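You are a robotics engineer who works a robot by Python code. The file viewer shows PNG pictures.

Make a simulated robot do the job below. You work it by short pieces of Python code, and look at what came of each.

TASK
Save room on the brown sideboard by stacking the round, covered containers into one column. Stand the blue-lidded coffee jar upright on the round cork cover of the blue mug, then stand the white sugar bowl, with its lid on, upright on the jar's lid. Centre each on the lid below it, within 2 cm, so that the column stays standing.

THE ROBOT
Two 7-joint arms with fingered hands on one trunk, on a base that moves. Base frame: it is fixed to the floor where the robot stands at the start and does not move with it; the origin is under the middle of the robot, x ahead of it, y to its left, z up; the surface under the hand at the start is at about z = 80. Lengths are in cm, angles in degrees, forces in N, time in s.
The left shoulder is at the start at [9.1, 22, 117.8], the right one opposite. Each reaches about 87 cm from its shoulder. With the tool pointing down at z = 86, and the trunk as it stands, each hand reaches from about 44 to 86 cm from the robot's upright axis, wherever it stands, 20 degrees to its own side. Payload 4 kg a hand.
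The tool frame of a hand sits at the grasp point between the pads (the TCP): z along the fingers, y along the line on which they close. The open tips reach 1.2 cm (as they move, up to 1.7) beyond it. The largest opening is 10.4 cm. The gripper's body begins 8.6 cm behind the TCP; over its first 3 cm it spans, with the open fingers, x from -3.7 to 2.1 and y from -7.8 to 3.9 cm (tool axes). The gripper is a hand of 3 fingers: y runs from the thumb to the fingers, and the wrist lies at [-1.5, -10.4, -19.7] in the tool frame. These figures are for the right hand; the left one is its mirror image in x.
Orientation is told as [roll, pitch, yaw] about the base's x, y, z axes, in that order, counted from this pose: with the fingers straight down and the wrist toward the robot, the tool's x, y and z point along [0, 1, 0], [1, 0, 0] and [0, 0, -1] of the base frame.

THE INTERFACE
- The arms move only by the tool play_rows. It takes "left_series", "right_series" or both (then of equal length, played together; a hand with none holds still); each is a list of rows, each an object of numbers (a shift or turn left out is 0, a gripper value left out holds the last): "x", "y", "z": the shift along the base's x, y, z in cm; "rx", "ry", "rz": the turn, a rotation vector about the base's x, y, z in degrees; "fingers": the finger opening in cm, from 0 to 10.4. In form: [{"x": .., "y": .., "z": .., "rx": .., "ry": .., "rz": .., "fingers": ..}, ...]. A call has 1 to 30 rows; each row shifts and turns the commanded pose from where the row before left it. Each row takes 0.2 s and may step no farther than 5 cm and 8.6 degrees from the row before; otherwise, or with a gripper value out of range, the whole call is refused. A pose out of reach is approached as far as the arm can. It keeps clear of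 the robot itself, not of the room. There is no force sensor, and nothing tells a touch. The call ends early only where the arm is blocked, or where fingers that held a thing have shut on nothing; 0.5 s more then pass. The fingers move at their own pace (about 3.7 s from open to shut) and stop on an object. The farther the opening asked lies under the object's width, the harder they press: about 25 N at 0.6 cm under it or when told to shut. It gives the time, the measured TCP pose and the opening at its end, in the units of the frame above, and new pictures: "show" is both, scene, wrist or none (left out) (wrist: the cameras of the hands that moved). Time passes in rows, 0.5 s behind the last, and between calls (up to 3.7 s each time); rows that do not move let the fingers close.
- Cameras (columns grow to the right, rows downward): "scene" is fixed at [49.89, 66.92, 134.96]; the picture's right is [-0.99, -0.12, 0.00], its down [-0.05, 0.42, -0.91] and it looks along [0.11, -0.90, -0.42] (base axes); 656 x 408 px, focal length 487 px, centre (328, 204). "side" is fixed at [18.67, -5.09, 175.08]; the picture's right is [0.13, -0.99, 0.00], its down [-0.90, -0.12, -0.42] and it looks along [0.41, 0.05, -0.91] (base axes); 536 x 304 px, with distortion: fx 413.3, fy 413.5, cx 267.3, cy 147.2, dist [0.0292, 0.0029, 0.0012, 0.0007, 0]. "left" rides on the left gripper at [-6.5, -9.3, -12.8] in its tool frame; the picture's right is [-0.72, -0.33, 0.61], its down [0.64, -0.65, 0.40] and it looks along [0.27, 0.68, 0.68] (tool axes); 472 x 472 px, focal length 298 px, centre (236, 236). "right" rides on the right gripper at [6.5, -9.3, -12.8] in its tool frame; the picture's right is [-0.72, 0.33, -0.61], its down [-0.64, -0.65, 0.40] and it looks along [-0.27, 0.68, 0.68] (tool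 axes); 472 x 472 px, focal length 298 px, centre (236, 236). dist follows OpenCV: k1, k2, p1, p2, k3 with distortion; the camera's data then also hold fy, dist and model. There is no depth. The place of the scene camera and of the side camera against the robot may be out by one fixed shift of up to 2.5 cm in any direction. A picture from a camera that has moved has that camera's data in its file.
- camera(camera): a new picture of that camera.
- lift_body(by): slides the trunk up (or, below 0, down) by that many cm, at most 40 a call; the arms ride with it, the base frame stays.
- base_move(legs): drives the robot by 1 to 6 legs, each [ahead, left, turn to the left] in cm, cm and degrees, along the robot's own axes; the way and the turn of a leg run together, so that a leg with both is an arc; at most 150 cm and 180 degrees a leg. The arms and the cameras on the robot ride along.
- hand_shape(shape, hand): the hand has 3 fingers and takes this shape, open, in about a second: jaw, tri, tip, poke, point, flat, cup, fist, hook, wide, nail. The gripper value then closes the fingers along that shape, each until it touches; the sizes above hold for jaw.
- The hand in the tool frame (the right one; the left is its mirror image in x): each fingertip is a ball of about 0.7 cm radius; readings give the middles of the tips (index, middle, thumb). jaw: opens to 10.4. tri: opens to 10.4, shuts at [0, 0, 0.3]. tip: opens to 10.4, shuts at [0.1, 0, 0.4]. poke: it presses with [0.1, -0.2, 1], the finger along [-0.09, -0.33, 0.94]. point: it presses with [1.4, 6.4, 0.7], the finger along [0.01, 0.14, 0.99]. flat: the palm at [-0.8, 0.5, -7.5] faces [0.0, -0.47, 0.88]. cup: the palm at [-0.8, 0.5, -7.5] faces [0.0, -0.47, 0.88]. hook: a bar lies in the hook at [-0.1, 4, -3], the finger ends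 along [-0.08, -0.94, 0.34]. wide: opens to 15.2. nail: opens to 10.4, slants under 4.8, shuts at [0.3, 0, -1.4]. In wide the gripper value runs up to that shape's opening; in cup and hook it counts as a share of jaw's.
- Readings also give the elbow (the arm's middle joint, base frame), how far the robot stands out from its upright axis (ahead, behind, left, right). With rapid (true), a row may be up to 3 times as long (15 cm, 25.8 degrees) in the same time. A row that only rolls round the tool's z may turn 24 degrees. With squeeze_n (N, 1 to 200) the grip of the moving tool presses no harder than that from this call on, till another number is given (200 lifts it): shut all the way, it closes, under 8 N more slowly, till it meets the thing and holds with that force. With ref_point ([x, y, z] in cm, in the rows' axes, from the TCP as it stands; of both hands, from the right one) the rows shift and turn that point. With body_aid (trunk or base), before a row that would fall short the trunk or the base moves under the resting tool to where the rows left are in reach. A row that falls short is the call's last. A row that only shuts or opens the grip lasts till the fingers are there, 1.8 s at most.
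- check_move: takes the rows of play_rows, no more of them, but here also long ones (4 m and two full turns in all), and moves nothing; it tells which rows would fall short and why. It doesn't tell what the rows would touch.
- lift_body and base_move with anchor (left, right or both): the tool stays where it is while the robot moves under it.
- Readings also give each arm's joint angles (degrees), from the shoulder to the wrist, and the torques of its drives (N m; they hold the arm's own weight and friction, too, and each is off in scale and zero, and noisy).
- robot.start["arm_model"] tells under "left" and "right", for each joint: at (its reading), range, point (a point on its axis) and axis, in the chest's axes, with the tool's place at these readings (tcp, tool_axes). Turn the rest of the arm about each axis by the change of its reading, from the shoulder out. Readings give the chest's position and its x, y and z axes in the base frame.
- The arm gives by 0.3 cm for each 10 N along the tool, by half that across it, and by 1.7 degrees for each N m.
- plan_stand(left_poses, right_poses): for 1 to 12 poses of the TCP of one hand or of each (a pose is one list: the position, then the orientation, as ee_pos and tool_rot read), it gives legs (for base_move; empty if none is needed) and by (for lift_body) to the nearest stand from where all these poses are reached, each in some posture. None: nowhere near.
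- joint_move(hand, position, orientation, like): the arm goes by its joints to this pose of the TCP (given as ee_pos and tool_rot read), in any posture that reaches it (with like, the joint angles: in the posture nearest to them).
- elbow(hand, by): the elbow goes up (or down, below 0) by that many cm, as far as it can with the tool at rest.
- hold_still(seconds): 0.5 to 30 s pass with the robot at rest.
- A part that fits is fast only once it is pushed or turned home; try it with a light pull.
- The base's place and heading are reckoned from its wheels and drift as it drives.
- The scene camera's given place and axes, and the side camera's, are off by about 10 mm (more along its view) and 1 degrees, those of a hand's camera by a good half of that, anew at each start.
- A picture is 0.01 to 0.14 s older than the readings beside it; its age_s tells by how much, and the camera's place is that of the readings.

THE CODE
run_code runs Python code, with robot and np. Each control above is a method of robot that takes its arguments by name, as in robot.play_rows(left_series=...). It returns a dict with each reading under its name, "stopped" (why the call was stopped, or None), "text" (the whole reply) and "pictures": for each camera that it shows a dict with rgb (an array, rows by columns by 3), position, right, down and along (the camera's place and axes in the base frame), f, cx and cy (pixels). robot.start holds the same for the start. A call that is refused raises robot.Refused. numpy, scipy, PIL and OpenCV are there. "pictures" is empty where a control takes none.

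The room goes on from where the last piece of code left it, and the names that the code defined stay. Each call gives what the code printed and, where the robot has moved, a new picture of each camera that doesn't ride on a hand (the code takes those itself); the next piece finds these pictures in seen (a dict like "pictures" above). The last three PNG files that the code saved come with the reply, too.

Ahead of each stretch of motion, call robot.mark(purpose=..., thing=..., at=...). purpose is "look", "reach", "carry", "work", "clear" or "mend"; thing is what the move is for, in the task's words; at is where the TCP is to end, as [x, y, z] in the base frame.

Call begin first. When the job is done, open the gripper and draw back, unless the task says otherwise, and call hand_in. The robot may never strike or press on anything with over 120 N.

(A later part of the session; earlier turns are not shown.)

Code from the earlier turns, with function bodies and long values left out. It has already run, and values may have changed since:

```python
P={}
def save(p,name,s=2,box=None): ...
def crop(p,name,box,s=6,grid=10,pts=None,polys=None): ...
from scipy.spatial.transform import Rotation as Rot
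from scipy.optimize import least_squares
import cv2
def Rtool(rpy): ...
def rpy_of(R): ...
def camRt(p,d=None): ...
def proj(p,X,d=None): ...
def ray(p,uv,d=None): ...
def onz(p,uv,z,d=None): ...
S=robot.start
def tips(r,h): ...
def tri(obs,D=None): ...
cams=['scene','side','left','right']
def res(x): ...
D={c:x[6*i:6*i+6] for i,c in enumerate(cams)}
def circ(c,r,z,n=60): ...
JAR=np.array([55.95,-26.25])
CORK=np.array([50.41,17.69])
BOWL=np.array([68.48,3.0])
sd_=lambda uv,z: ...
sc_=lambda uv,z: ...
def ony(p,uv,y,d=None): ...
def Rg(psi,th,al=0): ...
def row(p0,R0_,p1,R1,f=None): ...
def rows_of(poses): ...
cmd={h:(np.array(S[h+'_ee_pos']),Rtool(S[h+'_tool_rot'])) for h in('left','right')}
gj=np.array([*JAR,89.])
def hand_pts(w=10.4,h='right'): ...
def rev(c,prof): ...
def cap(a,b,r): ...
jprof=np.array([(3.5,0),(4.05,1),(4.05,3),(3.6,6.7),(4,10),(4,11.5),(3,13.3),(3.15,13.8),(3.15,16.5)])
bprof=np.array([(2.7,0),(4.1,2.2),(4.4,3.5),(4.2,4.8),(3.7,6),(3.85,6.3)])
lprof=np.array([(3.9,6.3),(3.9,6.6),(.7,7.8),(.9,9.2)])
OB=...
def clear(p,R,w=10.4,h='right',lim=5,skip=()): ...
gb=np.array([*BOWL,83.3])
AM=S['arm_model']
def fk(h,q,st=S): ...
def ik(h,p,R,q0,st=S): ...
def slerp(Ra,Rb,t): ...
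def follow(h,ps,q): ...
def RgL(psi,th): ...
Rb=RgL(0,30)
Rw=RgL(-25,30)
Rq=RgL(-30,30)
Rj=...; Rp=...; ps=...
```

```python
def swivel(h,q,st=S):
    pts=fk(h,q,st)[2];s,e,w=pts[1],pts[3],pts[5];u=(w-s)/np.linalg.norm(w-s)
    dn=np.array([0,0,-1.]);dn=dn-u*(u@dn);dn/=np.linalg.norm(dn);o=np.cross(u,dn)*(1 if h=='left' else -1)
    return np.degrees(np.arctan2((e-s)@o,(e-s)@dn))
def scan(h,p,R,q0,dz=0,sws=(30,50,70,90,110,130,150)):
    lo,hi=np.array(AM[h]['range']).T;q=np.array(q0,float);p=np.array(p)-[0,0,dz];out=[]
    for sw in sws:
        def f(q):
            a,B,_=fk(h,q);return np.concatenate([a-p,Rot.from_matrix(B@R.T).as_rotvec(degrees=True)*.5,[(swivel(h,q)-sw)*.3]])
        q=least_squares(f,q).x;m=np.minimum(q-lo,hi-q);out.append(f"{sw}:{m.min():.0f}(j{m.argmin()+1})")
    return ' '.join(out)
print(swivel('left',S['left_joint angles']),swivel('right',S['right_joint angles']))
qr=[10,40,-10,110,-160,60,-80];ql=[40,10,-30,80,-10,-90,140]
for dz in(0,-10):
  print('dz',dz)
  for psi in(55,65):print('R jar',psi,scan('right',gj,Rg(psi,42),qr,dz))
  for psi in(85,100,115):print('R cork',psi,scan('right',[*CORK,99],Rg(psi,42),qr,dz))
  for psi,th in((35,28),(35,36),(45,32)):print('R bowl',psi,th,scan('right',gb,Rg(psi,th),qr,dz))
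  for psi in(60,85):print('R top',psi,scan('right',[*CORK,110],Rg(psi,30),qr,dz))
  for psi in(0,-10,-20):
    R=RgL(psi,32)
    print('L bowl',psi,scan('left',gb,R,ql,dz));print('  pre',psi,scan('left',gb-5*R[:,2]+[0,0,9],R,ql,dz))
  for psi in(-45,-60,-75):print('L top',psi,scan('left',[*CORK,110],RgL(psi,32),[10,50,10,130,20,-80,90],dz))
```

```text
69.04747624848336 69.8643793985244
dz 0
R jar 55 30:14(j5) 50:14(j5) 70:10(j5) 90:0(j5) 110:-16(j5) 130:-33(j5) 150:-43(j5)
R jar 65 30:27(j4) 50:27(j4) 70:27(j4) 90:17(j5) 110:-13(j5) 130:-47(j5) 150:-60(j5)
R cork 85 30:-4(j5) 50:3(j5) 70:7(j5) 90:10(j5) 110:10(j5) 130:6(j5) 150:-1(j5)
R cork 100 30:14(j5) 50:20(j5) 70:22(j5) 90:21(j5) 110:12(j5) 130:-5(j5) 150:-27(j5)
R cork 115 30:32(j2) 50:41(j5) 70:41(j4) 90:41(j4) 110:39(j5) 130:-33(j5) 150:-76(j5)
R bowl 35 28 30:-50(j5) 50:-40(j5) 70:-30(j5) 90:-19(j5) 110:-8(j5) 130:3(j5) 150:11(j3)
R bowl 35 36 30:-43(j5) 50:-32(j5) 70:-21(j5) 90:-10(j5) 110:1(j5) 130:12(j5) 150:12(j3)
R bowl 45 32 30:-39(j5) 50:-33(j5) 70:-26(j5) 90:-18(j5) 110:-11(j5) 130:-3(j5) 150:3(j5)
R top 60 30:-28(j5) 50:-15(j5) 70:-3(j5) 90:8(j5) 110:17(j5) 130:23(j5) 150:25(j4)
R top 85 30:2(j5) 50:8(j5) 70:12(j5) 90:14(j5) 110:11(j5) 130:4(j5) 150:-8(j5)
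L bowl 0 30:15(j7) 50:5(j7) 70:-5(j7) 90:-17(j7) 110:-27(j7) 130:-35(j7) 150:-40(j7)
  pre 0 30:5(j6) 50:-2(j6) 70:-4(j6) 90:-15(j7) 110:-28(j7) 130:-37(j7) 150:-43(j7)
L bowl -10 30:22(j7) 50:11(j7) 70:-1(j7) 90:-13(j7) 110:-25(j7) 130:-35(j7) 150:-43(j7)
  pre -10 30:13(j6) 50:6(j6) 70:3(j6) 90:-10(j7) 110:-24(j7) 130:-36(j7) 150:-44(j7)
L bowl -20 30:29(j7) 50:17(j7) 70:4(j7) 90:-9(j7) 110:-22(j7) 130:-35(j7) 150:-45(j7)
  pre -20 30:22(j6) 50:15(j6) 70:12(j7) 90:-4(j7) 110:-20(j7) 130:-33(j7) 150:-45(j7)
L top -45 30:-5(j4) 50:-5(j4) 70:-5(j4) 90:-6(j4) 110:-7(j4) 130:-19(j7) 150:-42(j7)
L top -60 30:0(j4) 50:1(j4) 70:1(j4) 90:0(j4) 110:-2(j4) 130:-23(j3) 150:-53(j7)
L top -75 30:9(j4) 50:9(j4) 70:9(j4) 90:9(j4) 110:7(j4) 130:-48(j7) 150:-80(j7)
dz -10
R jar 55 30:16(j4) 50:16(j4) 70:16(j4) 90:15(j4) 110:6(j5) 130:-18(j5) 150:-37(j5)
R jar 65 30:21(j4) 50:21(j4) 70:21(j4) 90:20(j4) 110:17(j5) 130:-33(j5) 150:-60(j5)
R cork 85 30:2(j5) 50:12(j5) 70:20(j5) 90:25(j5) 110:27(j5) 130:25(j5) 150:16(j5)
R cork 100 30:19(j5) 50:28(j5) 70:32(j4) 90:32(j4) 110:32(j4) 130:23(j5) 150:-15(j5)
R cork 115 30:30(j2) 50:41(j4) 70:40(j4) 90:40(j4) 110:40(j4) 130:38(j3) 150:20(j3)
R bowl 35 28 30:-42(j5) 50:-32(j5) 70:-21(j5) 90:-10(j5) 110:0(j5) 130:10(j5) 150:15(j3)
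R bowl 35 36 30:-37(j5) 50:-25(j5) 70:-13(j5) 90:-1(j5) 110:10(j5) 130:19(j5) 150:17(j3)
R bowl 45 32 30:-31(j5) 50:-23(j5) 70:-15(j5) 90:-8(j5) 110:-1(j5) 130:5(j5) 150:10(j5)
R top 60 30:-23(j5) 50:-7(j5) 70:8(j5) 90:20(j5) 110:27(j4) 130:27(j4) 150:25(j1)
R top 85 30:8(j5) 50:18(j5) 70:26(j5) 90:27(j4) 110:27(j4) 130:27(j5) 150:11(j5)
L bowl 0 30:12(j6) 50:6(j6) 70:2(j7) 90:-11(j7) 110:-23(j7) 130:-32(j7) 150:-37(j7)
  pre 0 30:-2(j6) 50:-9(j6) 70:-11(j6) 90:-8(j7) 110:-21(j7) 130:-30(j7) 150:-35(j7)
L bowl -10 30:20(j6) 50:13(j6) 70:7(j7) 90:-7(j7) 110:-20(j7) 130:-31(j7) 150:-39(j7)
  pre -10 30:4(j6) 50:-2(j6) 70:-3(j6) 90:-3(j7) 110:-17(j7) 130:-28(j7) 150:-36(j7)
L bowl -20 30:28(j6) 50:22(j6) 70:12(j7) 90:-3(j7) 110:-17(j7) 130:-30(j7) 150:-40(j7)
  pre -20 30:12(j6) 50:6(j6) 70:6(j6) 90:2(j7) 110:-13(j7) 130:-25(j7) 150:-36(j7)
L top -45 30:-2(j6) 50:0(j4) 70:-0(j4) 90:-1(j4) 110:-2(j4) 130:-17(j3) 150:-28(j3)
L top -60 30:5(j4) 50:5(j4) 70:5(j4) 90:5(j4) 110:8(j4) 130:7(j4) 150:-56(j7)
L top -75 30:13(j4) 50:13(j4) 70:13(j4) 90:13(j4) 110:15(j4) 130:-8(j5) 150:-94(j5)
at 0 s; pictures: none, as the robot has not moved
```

```python
def ikf(h,p,R,q,sw):
    def f(q):
        a,B,_=fk(h,q);return np.concatenate([a-p,Rot.from_matrix(B@R.T).as_rotvec(degrees=True)*.5,[(swivel(h,q)-sw)*.3]])
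    return least_squares(f,q).x
def cont(h,p,R,sw=70):
    q=np.array(S[h+'_joint angles']);a=cmd[h]
    for t in np.linspace(0,1,7)[1:]: q=ikf(h,a[0]*(1-t)+np.array(p)*t,slerp(a[1],R,t),q,sw)
    return q
for psi,th in[(35,42),(40,48),(50,48),(60,48),(130,130),(150,130),(150,142),(165,142),(180,142)]:
    R=Rg(psi,th);q=cont('right',gb,R)
    print(psi,th,q.round(0),scan('right',gb,R,q,0,(30,50,70,90,110,130)));print('    ',clear(gb,R,11,lim=7,skip=['jar','bowl']),clear(gb,R,9)['blid'])
q0=np.array(S['right_joint angles']);Rj=Rg(50,42);pp=np.array([52,-30,104.])
q1=cont('right',pp,Rj,65);q1=q1+[0,0,0,0,180,-2*q1[5],180];print(q1)
for t in np.linspace(0,1,9):
    e=fk('right',q0*(1-t)+q1*t);print(e[0].round(1),e[1][:,2].round(2))
for n,p,R in[('jar',gj,Rg(45,40)),('cork',[*CORK,99],Rg(70,40)),('bowl',gb,Rg(33,30)),('pre',gb+[-8,-3,6],Rg(33,30)),('top',[*CORK,110],Rg(65,30))]: print(n,scan('right',p,R,[30,30,-30,110,0,-70,120]))
```

```text
35 42 [  56.   20.  -70.   81. -179.   78.  -29.] 30:-39(j5) 50:-27(j5) 70:-15(j5) 90:-3(j5) 110:8(j5) 130:19(j5)
     {'whandle': (6.3, 'thumb'), 'blid': (0.3, 'idx'), 'table': (1.5, 'mid'), 'cup': (3.0, 'mid'), 'stick': (2.9, 'palm'), 'wall': (4.7, 'idx'), 'mug': (5.5, 'wrist'), 'col': (5.3, 'wrist')} (0.0, 'idx')
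40 48 [  57.   21.  -68.   81. -173.   76.  -38.] 30:-32(j5) 50:-21(j5) 70:-9(j5) 90:2(j5) 110:13(j5) 130:22(j5)
     {'whandle': (6.3, 'thumb'), 'blid': (0.2, 'idx'), 'table': (1.6, 'mid'), 'cup': (3.2, 'mid'), 'stick': (2.5, 'palm'), 'wall': (4.3, 'idx'), 'mug': (7.0, 'wrist'), 'col': (6.2, 'wrist')} (-0.1, 'idx')
50 48 [  55.   25.  -66.   84. -172.   66.  -46.] 30:-26(j5) 50:-17(j5) 70:-8(j5) 90:1(j5) 110:8(j5) 130:14(j5)
     {'stick': (2.0, 'palm2'), 'whandle': (6.6, 'thumb'), 'blid': (0.2, 'idx'), 'table': (1.6, 'mid'), 'cup': (2.7, 'palm2'), 'wall': (3.7, 'idx')} (-0.1, 'idx')
60 48 [  53.   28.  -64.   85. -168.   56.  -56.] 30:-16(j5) 50:-10(j5) 70:-4(j5) 90:1(j5) 110:4(j5) 130:6(j5)
     {'stick': (1.4, 'palm2'), 'blid': (0.2, 'idx'), 'table': (1.6, 'mid'), 'cup': (2.3, 'palm2'), 'wall': (3.3, 'idx')} (-0.1, 'idx')
130 130 [  62.   16.  -67.   73. -168.   69. -156.] 30:-27(j5) 50:-15(j5) 70:-4(j5) 90:7(j5) 110:17(j5) 130:26(j5)
     {'blid': (0.5, 'thumb'), 'table': (1.9, 'idx'), 'wall': (4.0, 'mid'), 'wmug': (5.6, 'palm'), 'whandle': (5.5, 'palm'), 'mug': (4.2, 'cam'), 'col': (2.9, 'wrist')} (0.1, 'thumb')
150 130 [  58.   24.  -65.   80. -161.   53. -174.] 30:-33(j7) 50:-18(j7) 70:-2(j7) 90:8(j5) 110:11(j5) 130:12(j5)
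     {'cup': (5.4, 'thumb'), 'stick': (6.6, 'thumb'), 'blid': (0.5, 'thumb'), 'table': (1.9, 'idx'), 'wall': (5.5, 'mid'), 'wmug': (6.2, 'palm'), 'whandle': (5.5, 'palm')} (0.1, 'thumb')
150 142 [  56.   22.  -68.   82. -177.   56. -170.] 30:-30(j7) 50:-19(j5) 70:-13(j5) 90:-8(j5) 110:-3(j5) 130:1(j5)
     {'cup': (5.3, 'thumb'), 'stick': (6.5, 'thumb'), 'blid': (0.9, 'thumb'), 'table': (1.9, 'idx'), 'wmug': (5.6, 'palm'), 'whandle': (4.3, 'palm'), 'wall': (5.6, 'mid'), 'col': (6.7, 'wrist')} (0.5, 'thumb')
165 142 [  54.   28.  -65.   85. -169.   41. -185.] 30:-52(j7) 50:-33(j7) 70:-13(j7) 90:-7(j5) 110:-11(j5) 130:-15(j5)
     {'cup': (4.6, 'thumb'), 'stick': (5.8, 'thumb'), 'blid': (0.9, 'thumb'), 'table': (1.9, 'idx'), 'wmug': (6.3, 'mid'), 'whandle': (5.0, 'palm')} (0.5, 'thumb')
180 142 [  52.   31.  -62.   83. -145.   28. -215.] 30:-81(j7) 50:-64(j7) 70:-43(j7) 90:-14(j7) 110:-18(j5) 130:-40(j5)
     {'cup': (4.5, 'thumb'), 'stick': (5.5, 'thumb'), 'blid': (0.9, 'thumb'), 'table': (1.9, 'idx'), 'wmug': (6.2, 'mid'), 'whandle': (6.2, 'mid')} (0.5, 'thumb')
[ -1.33691568  66.92004193  11.29647842 135.25704803  46.85099258
 -64.87950999  97.86689081]
[ 55.3 -26.7 116.4] [ 0.  0. -1.]
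[ 52.9 -15.6 117. ] [-0.11  0.66 -0.75]
[ 50.1  -9.4 123.2] [-0.15  0.99 -0.08]
[ 50.3 -10.  130.3] [0.11 0.82 0.57]
[ 53.6 -15.3 133.4] [0.59 0.37 0.72]
[ 57.5 -21.7 130.3] [0.95 0.04 0.31]
[ 59.1 -26.5 122.6] [ 0.96  0.06 -0.27]
[ 57.3 -29.  113.2] [ 0.72  0.31 -0.63]
[ 52. -30. 104.] [ 0.48  0.57 -0.67]
jar 30:19(j4) 50:19(j4) 70:19(j4) 90:18(j4) 110:5(j7) 130:-18(j7) 150:-40(j7)
cork 30:25(j2) 50:28(j6) 70:28(j4) 90:19(j7) 110:3(j7) 130:-14(j7) 150:-31(j7)
bowl 30:29(j2) 50:20(j7) 70:7(j7) 90:-7(j7) 110:-20(j7) 130:-34(j7) 150:-46(j7)
pre 30:35(j6) 50:26(j7) 70:10(j7) 90:-7(j7) 110:-24(j7) 130:-39(j7) 150:-54(j7)
top 30:21(j6) 50:20(j6) 70:23(j6) 90:14(j7) 110:-2(j7) 130:-18(j7) 150:-34(j7)
at 0 s; pictures: none, as the robot has not moved
```

```python
from scipy.interpolate import PchipInterpolator,CubicSpline
def path(h,wps,n=None,vmax=3.5,wmax=6.5,ramp=.3):
    W=[cmd[h]]+[(np.array(p,float),R) for p,R in wps]
    L=[0]
    for a,b in zip(W[:-1],W[1:]): L.append(L[-1]+max(np.linalg.norm(b[0]-a[0])/vmax,np.degrees(Rot.from_matrix(b[1]@a[1].T).magnitude())/wmax,1e-3))
    Y=np.array([np.concatenate([p,Rot.from_matrix(R@W[0][1].T).as_rotvec()]) for p,R in W]);sp=PchipInterpolator(L,Y)
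    if n is None: n=max(2,int(np.ceil(L[-1]/(1-ramp))))
    tt=(np.arange(n)+.5)/n;v=np.minimum(1,np.minimum(tt,1-tt)/ramp);s=np.concatenate([[0],np.cumsum(v)/v.sum()])*L[-1]
    return [(y[:3],Rot.from_rotvec(y[3:]).as_matrix()@W[0][1]) for y in sp(s)]
def pclear(ps,w=10.4,h='right',lim=6,skip=()):
    o={}
    for i,p in enumerate(ps):
        for k,v in clear(p[0],p[1],w,h,lim,skip).items():
            if k not in o or v[0]<o[k][0]: o[k]=(*v,i)
    return o
def stat(ps):
    r=rows_of(ps);return len(r),round(max(np.linalg.norm([a['x'],a['y'],a['z']]) for a in r),2),round(max(np.linalg.norm([a['rx'],a['ry'],a['rz']]) for a in r),2)
def brief(r):
    for k in['stopped','t','right_ee_pos','right_tool_rot','right_width','right_fingertips','right_joint angles','right_joint torques','right_elbow','left_ee_pos','left_elbow','chest position','robot x, y, heading']: print(k,r.get(k))
    print('cmd',cmd['right'][0].round(2),rpy_of(cmd['right'][1]).round(1))
def play(right=None,left=None,**kw):
    global last
    a={}
    if right: a['right_series']=rows_of(right)
    if left: a['left_series']=rows_of(left)
    last=robot.play_rows(**a,**kw)
    if right: cmd['right']=right[-1][:2]
    if left: cmd['left']=left[-1][:2]
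    brief(last)
    if last['stopped']: print(last['text'])
    return last
Rj=Rg(54,40);gj=np.array([*JAR,88.7]);prej=gj-6*Rj[:,2]+[0,0,4]
pr=path('right',[(prej+[-.3,-.2,9],slerp(cmd['right'][1],Rj,.8)),(prej,Rj)],n=16)
pl_=path('left',[((37,43,116),Rtool((0,-5,15)))],n=16)
print(stat(pr),stat(pl_),pclear(pr),pclear([(prej*(1-t)+gj*t,Rj) for t in np.linspace(0,1,8)]))
print(scan('left',*pl_[-1],[11,81,42,126,81,-110,46]))
print(robot.check_move(right_series=rows_of(pr+[(gj,Rj)]),left_series=rows_of(pl_+[pl_[-1]]))['text'])
```

```text
(16, np.float64(2.59), np.float64(6.09)) (16, np.float64(3.48), np.float64(1.4)) {'pitcher': (2.3, 'palm2', 14), 'jar': (3.2, 'idx', 16)} {'jar': (0.2, 'idx', 7), 'pitcher': (2.3, 'palm2', 0), 'glass1': (3.4, 'wrist', 7)}
30:-9(j6) 50:8(j6) 70:14(j4) 90:-15(j1) 110:-51(j1) 130:-73(j1) 150:-89(j1)
every row is in reach
left fingertips at the last pose, as now bent (base frame): [[42.7, 44.0, 116.2], [42.4, 45.6, 116.1], [31.3, 41.5, 115.3]]
right fingertips at the last pose, as now bent (base frame): [[60.9, -29.1, 89.1], [60.4, -30.0, 87.7], [51.2, -22.6, 88.7]]
at 0 s; pictures: scene, side
```

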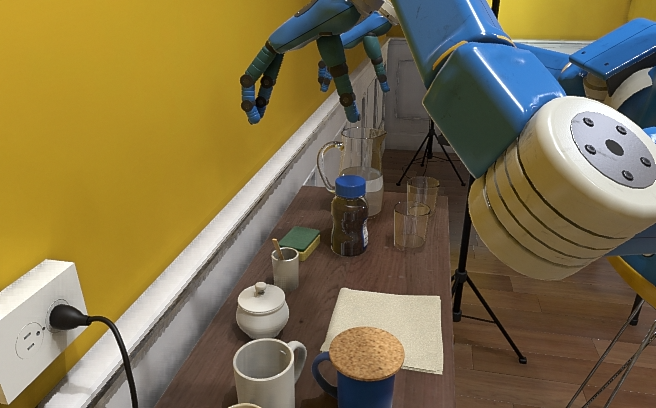

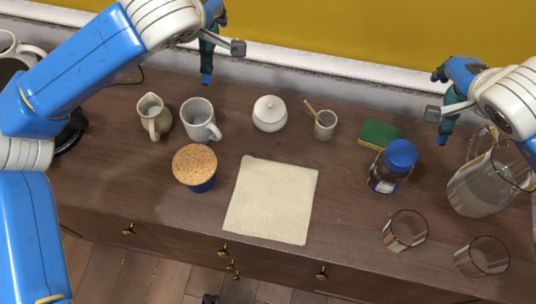

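```python
prej=np.array([52.8,-28.7,97.])
pr=path('right',[(prej+[-.2,.3,9],slerp(cmd['right'][1],Rj,.8)),(prej,Rj)],n=16)
print(stat(pr),pclear(pr),pclear([(prej*(1-t)+gj*t,Rj) for t in np.linspace(0,1,8)]))
robot.mark(purpose='reach',thing='blue-lidded coffee jar',at=[float(v) for v in gj])
r=play(right=pr,left=pl_)
def snap():
    return {c:robot.camera(camera=c)['pictures'][c] for c in cams}
P1=snap();S1=r
pts=np.vstack([circ(JAR,3.15,96.5),circ(JAR,3.15,93.9),circ(JAR,4,81.5),circ(JAR,4,91),tips(r,'right')])
crop(P1['right'],'a.png',(0,0,472,472),2,grid=50,pts=proj(P1['right'],pts,D['right']))
crop(P1['scene'],'b.png',(290,70,490,270),5,pts=proj(P1['scene'],pts,D['scene']))
crop(P1['side'],'c.png',(336,104,536,304),5,pts=proj(P1['side'],pts,D['side']))
```

```text
(16, np.float64(2.57), np.float64(6.09)) {'jar': (2.0, 'idx', 16), 'pitcher': (3.7, 'palm2', 15)} {'jar': (0.2, 'idx', 7), 'pitcher': (3.7, 'palm2', 0), 'glass1': (3.4, 'wrist', 7)}
stopped None
t 4.5
right_ee_pos [52.73, -28.72, 97.22]
right_tool_rot [49.8, -0.3, -36.0]
right_width 10.37
right_fingertips [[0.58, 5.84, 0.34], [-1.1, 5.91, 0.39], [0.0, -5.93, 0.14]]
right_joint angles [-5.8, 61.2, 3.7, 131.8, -140.5, 53.2, -86.8]
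right_joint torques [5.92, 12.21, 7.22, 4.09, -0.52, -0.65, -0.01]
right_elbow [7.38, -50.48, 100.67]
left_ee_pos [36.92, 42.97, 115.97]
left_elbow [9.6, 53.86, 109.18]
chest position [0.18, 0.12, 116.03]
robot x, y, heading [0.07, -0.02, 0.1]
cmd [ 52.8 -28.7  97. ] [ 50.   0. -36.]
at 4 s; pictures: scene, side, a.png, b.png, c.png
```

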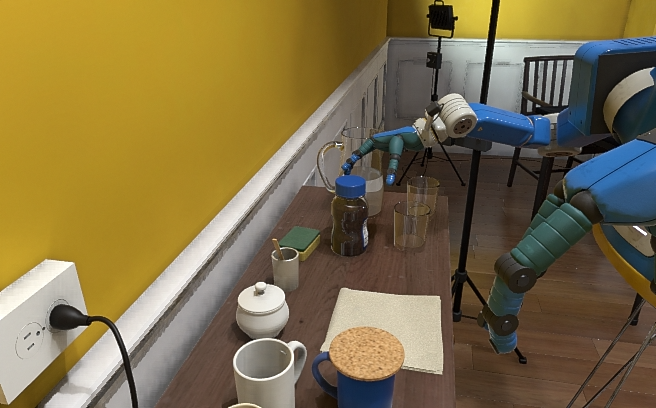

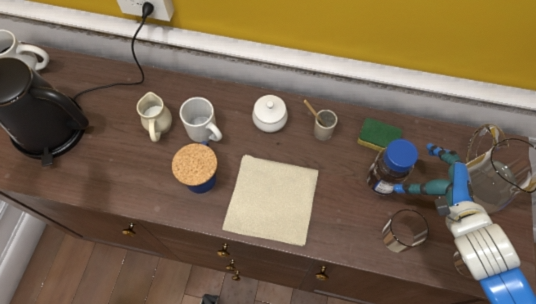

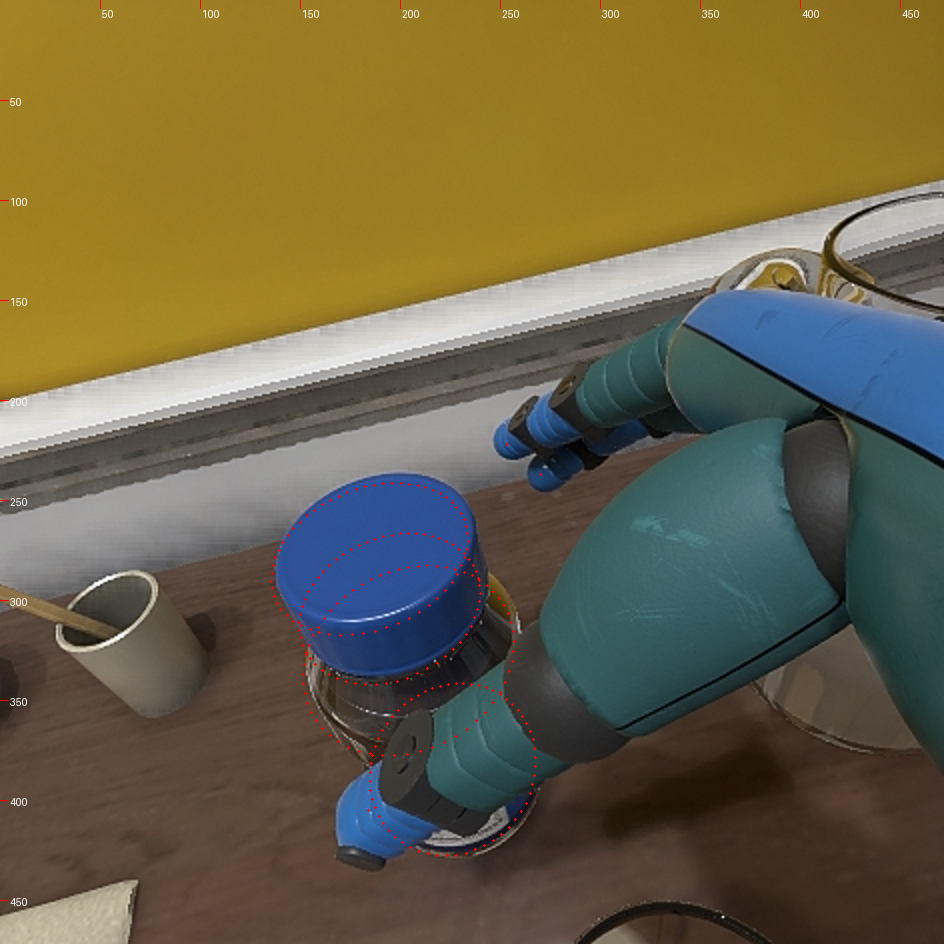

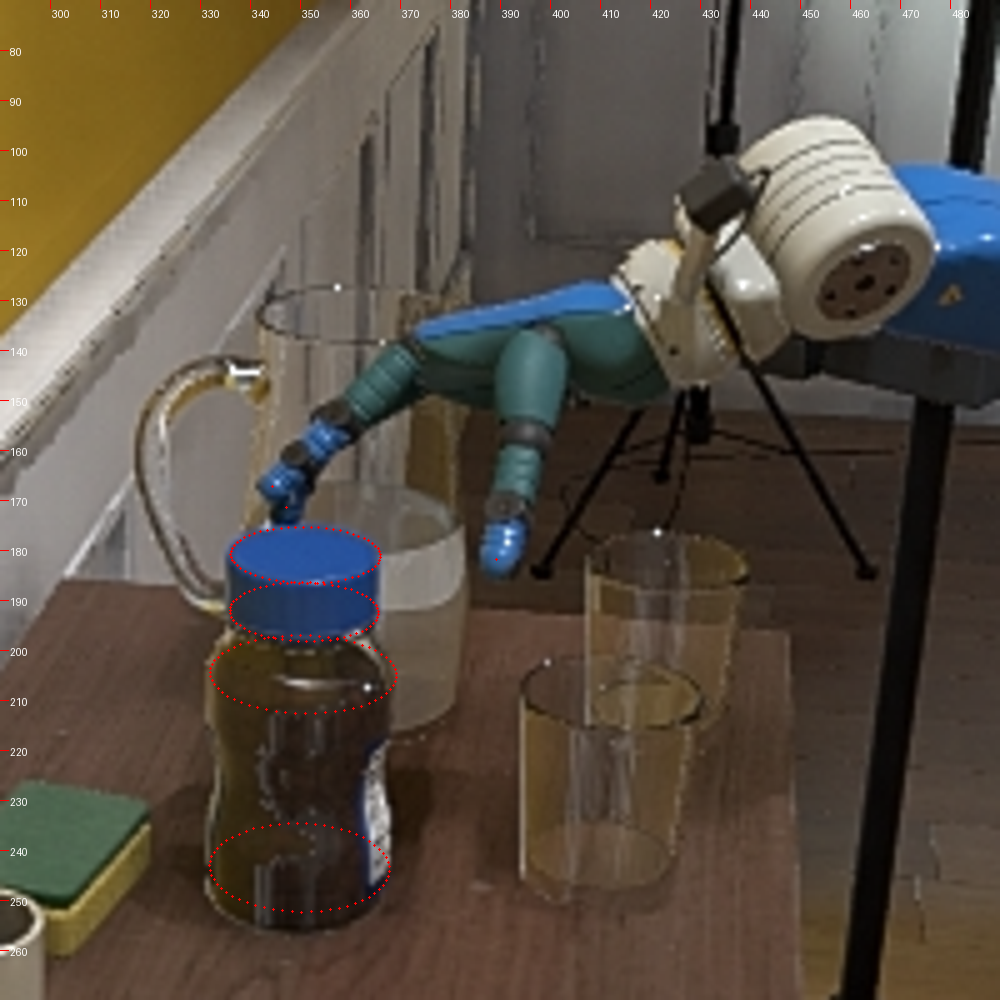

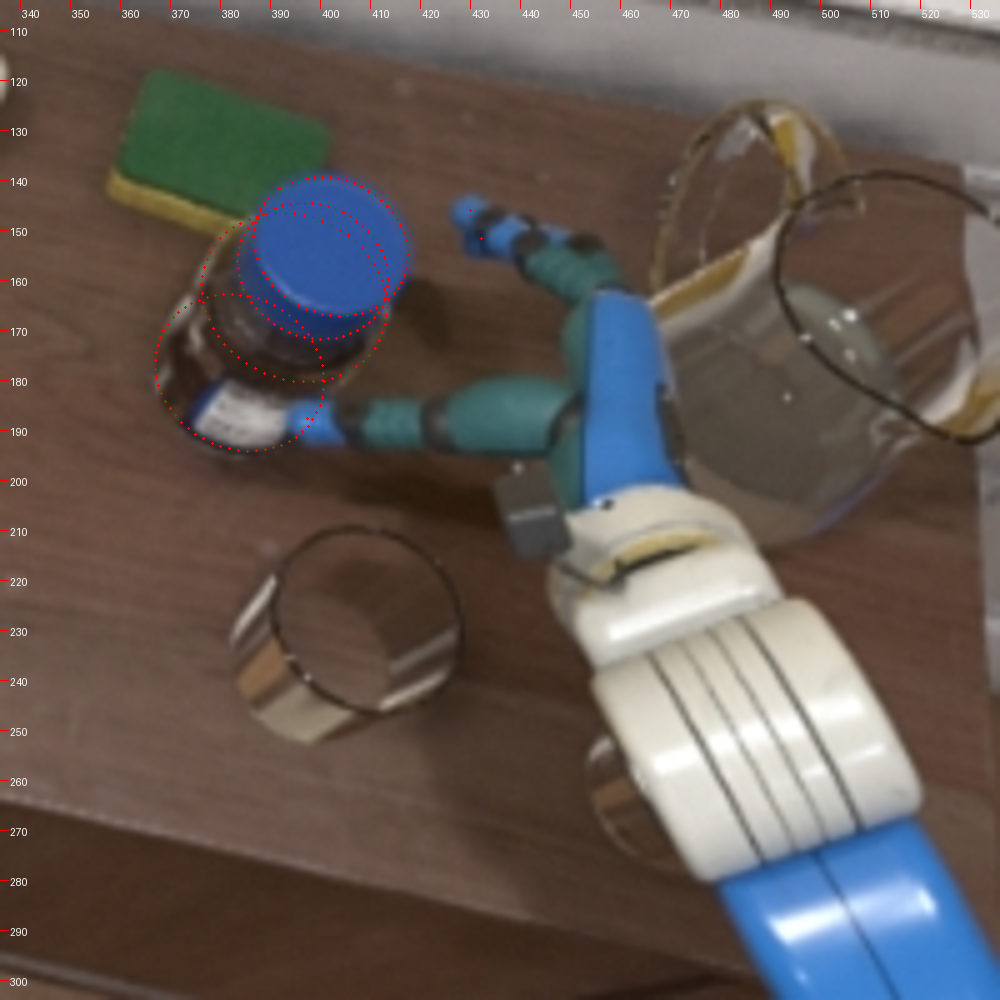

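```python
gj=np.array([56.1,-26.25,88.6])
pr=path('right',[(gj-2.5*Rj[:,2]+[0,0,1.2],Rj),(gj,Rj)],n=8)
print(stat(pr),pclear(pr))
pr+= [(gj,Rj,0.),(gj,Rj,0.)]
r=play(right=pr,squeeze_n=25)
P2=snap();S2=r
pts=np.vstack([circ(JAR,3.15,96.5),circ(JAR,3.15,93.9),circ(JAR,4,81.5),circ(JAR,4,91),tips(r,'right')])
crop(P2['right'],'a.png',(0,0,472,472),2,grid=50,pts=proj(P2['right'],pts,D['right']))
crop(P2['scene'],'b.png',(290,70,490,270),5,pts=proj(P2['scene'],pts,D['scene']))
crop(P2['side'],'c.png',(336,104,536,304),5,pts=proj(P2['side'],pts,D['side']))
```

```text
(8, np.float64(1.69), np.float64(0.0)) {'jar': (0.3, 'idx', 8), 'pitcher': (3.5, 'palm2', 2), 'glass1': (3.3, 'wrist', 8)}
stopped None
t 8.6
right_ee_pos [55.93, -26.09, 88.65]
right_tool_rot [49.8, -0.3, -36.0]
right_width 7.01
right_fingertips [[0.56, 4.49, 0.37], [-1.1, 4.41, 0.38], [-0.07, -4.13, 0.39]]
right_joint angles [-1.0, 50.9, -9.5, 122.0, -153.6, 47.4, -88.6]
right_joint torques [7.44, 10.96, 7.79, 5.25, -0.77, -0.77, 0.08]
right_elbow [9.45, -47.11, 95.5]
left_ee_pos [36.94, 43.01, 115.95]
left_elbow [9.6, 53.86, 109.18]
chest position [0.21, 0.16, 116.03]
robot x, y, heading [0.07, -0.02, 0.1]
cmd [ 56.1  -26.25  88.6 ] [ 50.   0. -36.]
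at 9 s; pictures: scene, side, a.png, b.png, c.png
```

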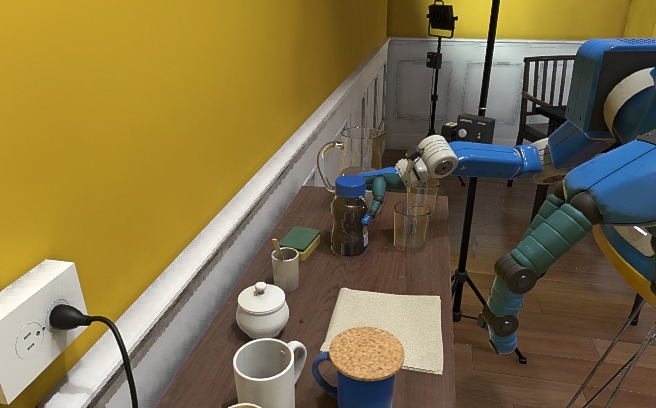

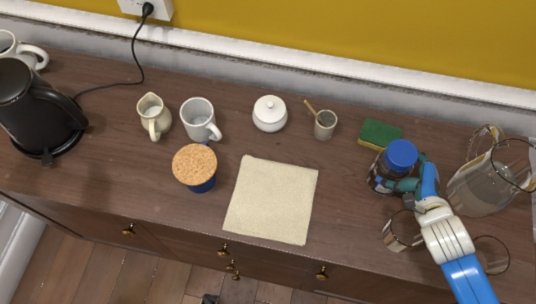

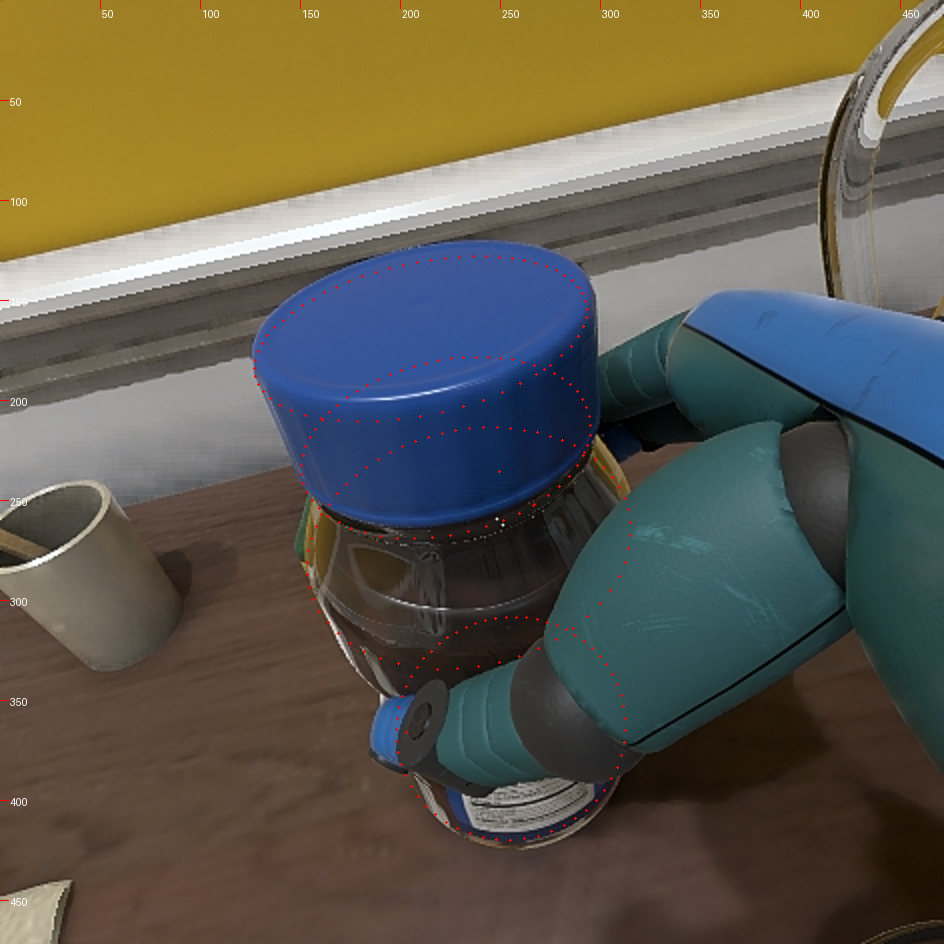

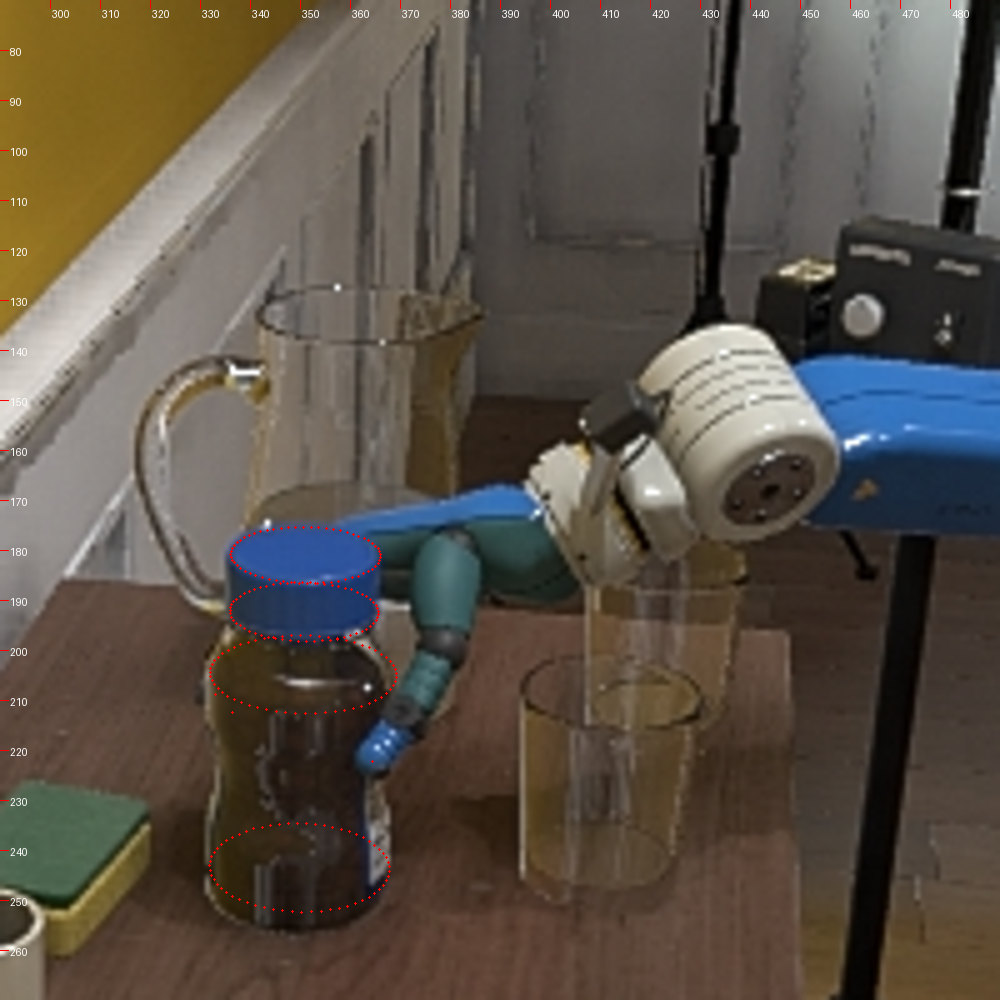

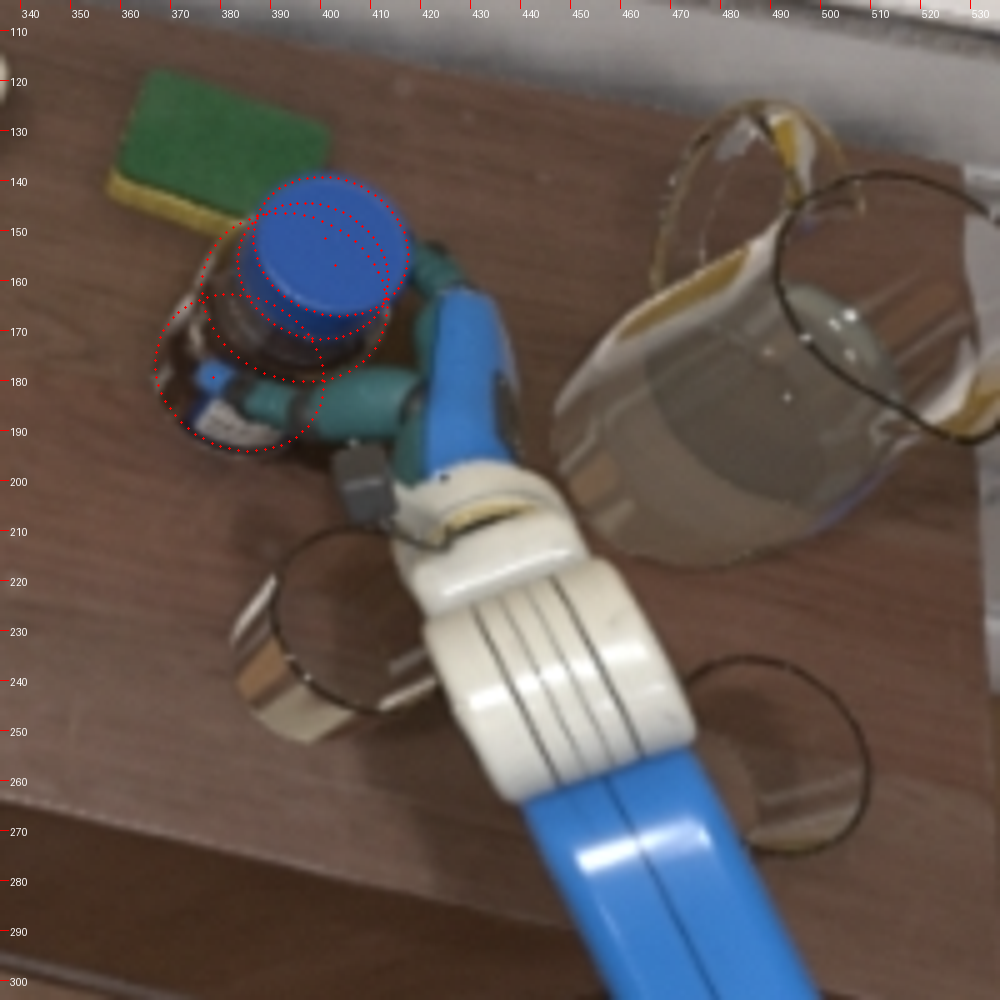

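```python
Rp=Rg(76,40);hov=np.array([*CORK,100.8])
pr=path('right',[(gj+[0,.3,5],Rj),((53.8,-10,102.5),Rg(63,40)),((50.7,14,103),Rp),(hov,Rp)],n=24,ramp=.3)
print(stat(pr))
c=robot.check_move(right_series=rows_of(pr+[(hov-[0,0,2.6],Rp)]))['text'];print(c)
if c.startswith('every'):
    robot.mark(purpose='carry',thing='blue-lidded coffee jar',at=[float(CORK[0]),float(CORK[1]),98.5])
    r=play(right=pr)
    P3=snap();S3=r
    def held(X,Sa,Sb): return (X-np.array(Sa['right_ee_pos']))@Rtool(Sa['right_tool_rot'])@Rtool(Sb['right_tool_rot']).T+np.array(Sb['right_ee_pos'])
    jp=np.vstack([circ(JAR,3.15,96.5),circ(JAR,3.15,93.9),circ(JAR,4,81.5),circ(JAR,4,91)])
    pts=np.vstack([held(jp,S2,S3),circ(CORK,5,89.9),tips(r,'right')])
    crop(P3['right'],'a.png',(0,0,472,472),2,grid=50,pts=proj(P3['right'],pts,D['right']))
    crop(P3['scene'],'b.png',(270,188,490,408),5,pts=proj(P3['scene'],pts,D['scene']))
    crop(P3['side'],'c.png',(120,80,300,240),6,pts=proj(P3['side'],pts,D['side']))
```

```text
(24, np.float64(3.71), np.float64(2.19))
every row is in reach
right fingertips at the last pose, as now bent (base frame): [[54.8, 17.3, 98.5], [54.5, 16.3, 97.2], [46.4, 18.9, 98.1]]
stopped None
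t 14.6
right_ee_pos [50.35, 17.72, 100.85]
right_tool_rot [49.8, 0.0, -14.1]
right_width 6.82
right_fingertips [[0.56, 4.49, 0.37], [-1.1, 4.41, 0.38], [-0.07, -4.13, 0.39]]
right_joint angles [59.8, 20.8, -59.0, 117.4, -163.9, 81.4, -56.4]
right_joint torques [15.41, 2.97, 9.84, 5.0, -1.69, -0.93, 0.16]
right_elbow [37.16, -26.08, 102.79]
left_ee_pos [37.07, 43.22, 115.98]
left_elbow [9.6, 53.86, 109.18]
chest position [0.32, 0.18, 115.96]
robot x, y, heading [0.07, -0.02, 0.1]
cmd [ 50.41  17.69 100.8 ] [ 50.   0. -14.]
at 15 s; pictures: scene, side, a.png, b.png, c.png
```

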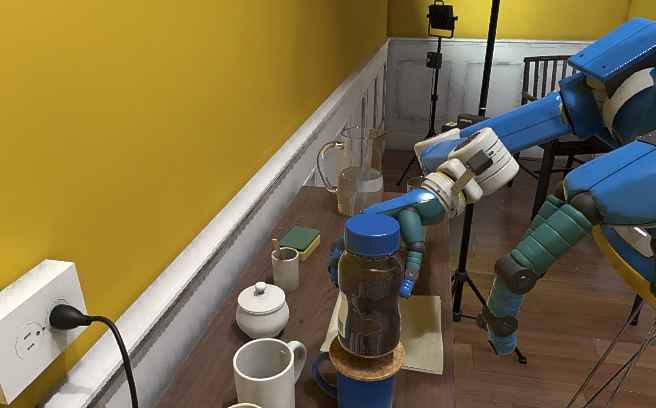

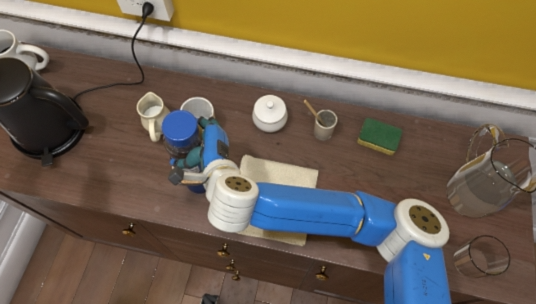

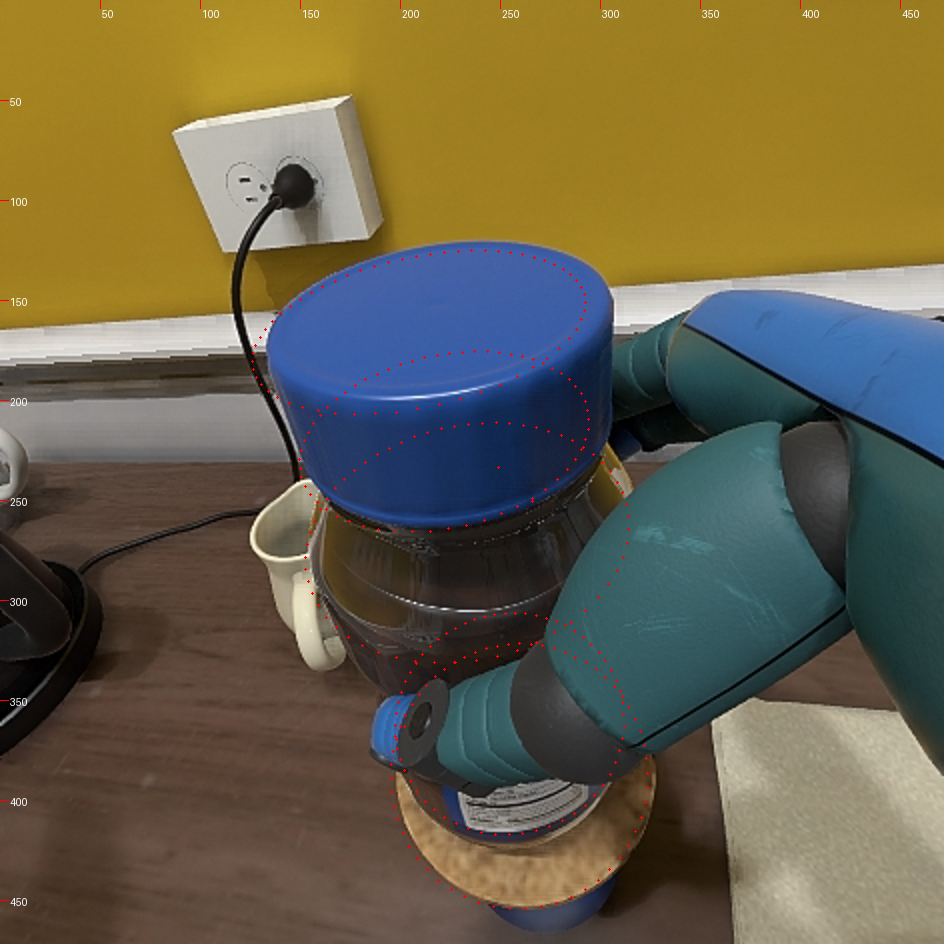

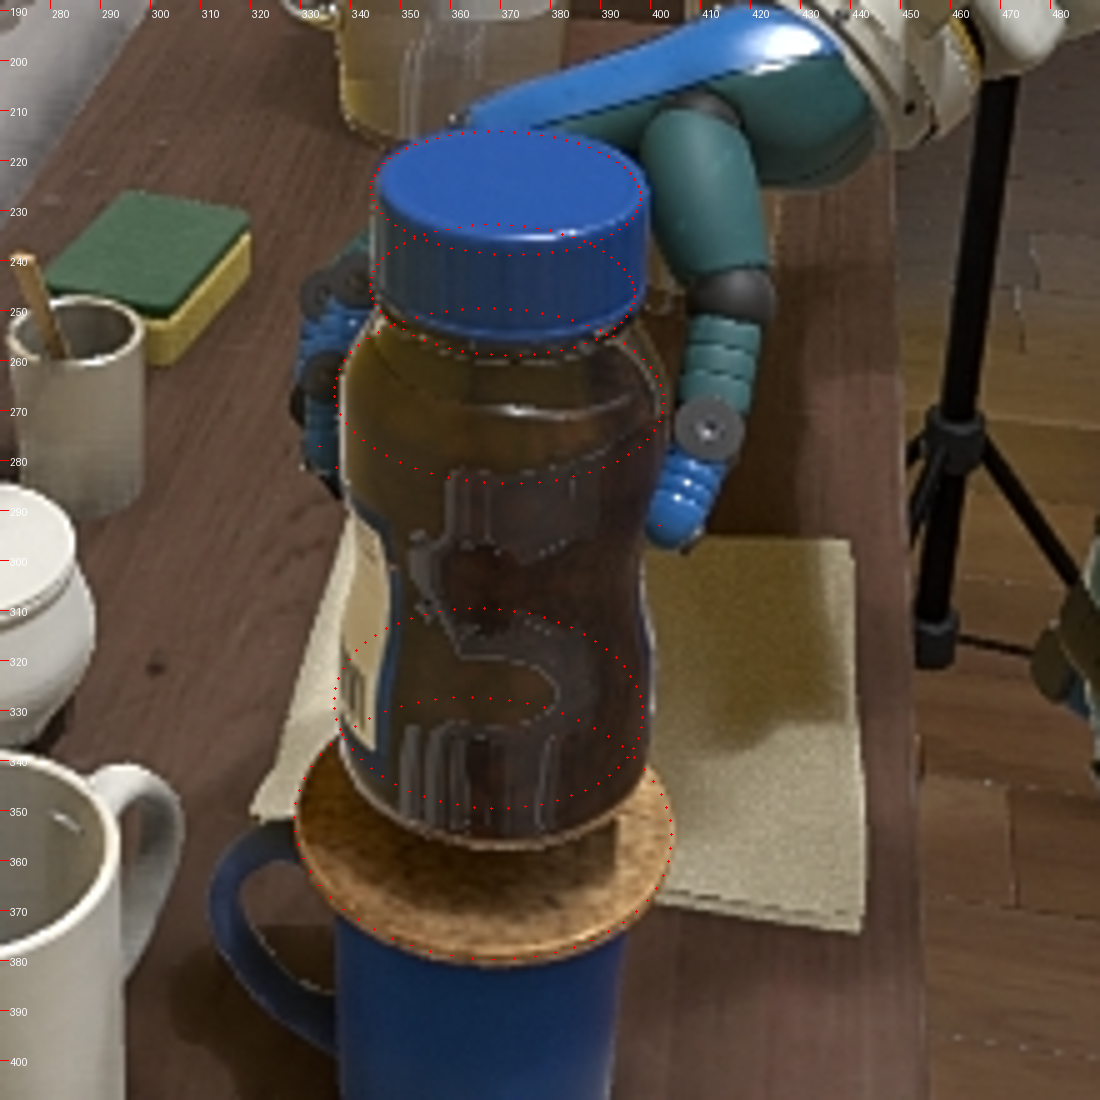

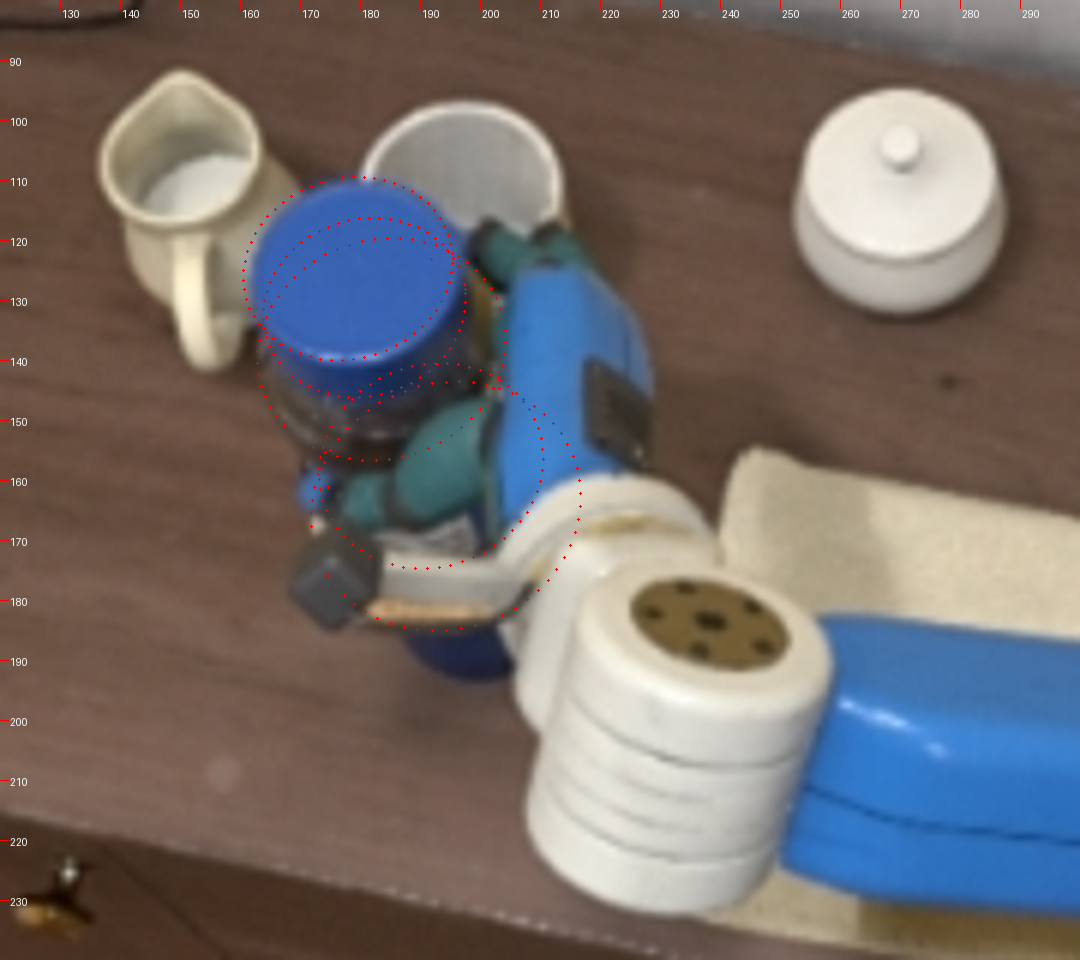

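```python
pj=np.array([50.62,17.6,98.35])
pr=path('right',[(pj,Rp)],n=6)
r=play(right=pr)
P4=snap();S4=r
pts=np.vstack([held(jp,S2,S4),circ(CORK,5,89.9),tips(r,'right'),circ(pj,3.5,89.9)])
crop(P4['right'],'a.png',(0,0,472,472),2,grid=50,pts=proj(P4['right'],pts,D['right']))
crop(P4['scene'],'b.png',(270,188,490,408),5,pts=proj(P4['scene'],pts,D['scene']))
```

```text
stopped None
t 16.0
right_ee_pos [50.52, 17.6, 98.8]
right_tool_rot [50.0, -0.2, -14.0]
right_width 6.77
right_fingertips [[0.56, 4.49, 0.37], [-1.1, 4.41, 0.38], [0.08, -4.15, 0.36]]
right_joint angles [63.7, 24.5, -66.1, 116.8, -164.0, 76.9, -48.8]
right_joint torques [13.09, 4.86, 6.95, 2.69, -0.62, 0.01, -0.02]
right_elbow [38.24, -27.21, 105.02]
left_ee_pos [36.99, 43.14, 115.88]
left_elbow [9.6, 53.86, 109.18]
chest position [0.27, 0.23, 116.1]
robot x, y, heading [0.07, -0.02, 0.1]
cmd [50.62 17.6  98.35] [ 50.   0. -14.]
at 16 s; pictures: scene, side, a.png, b.png
```

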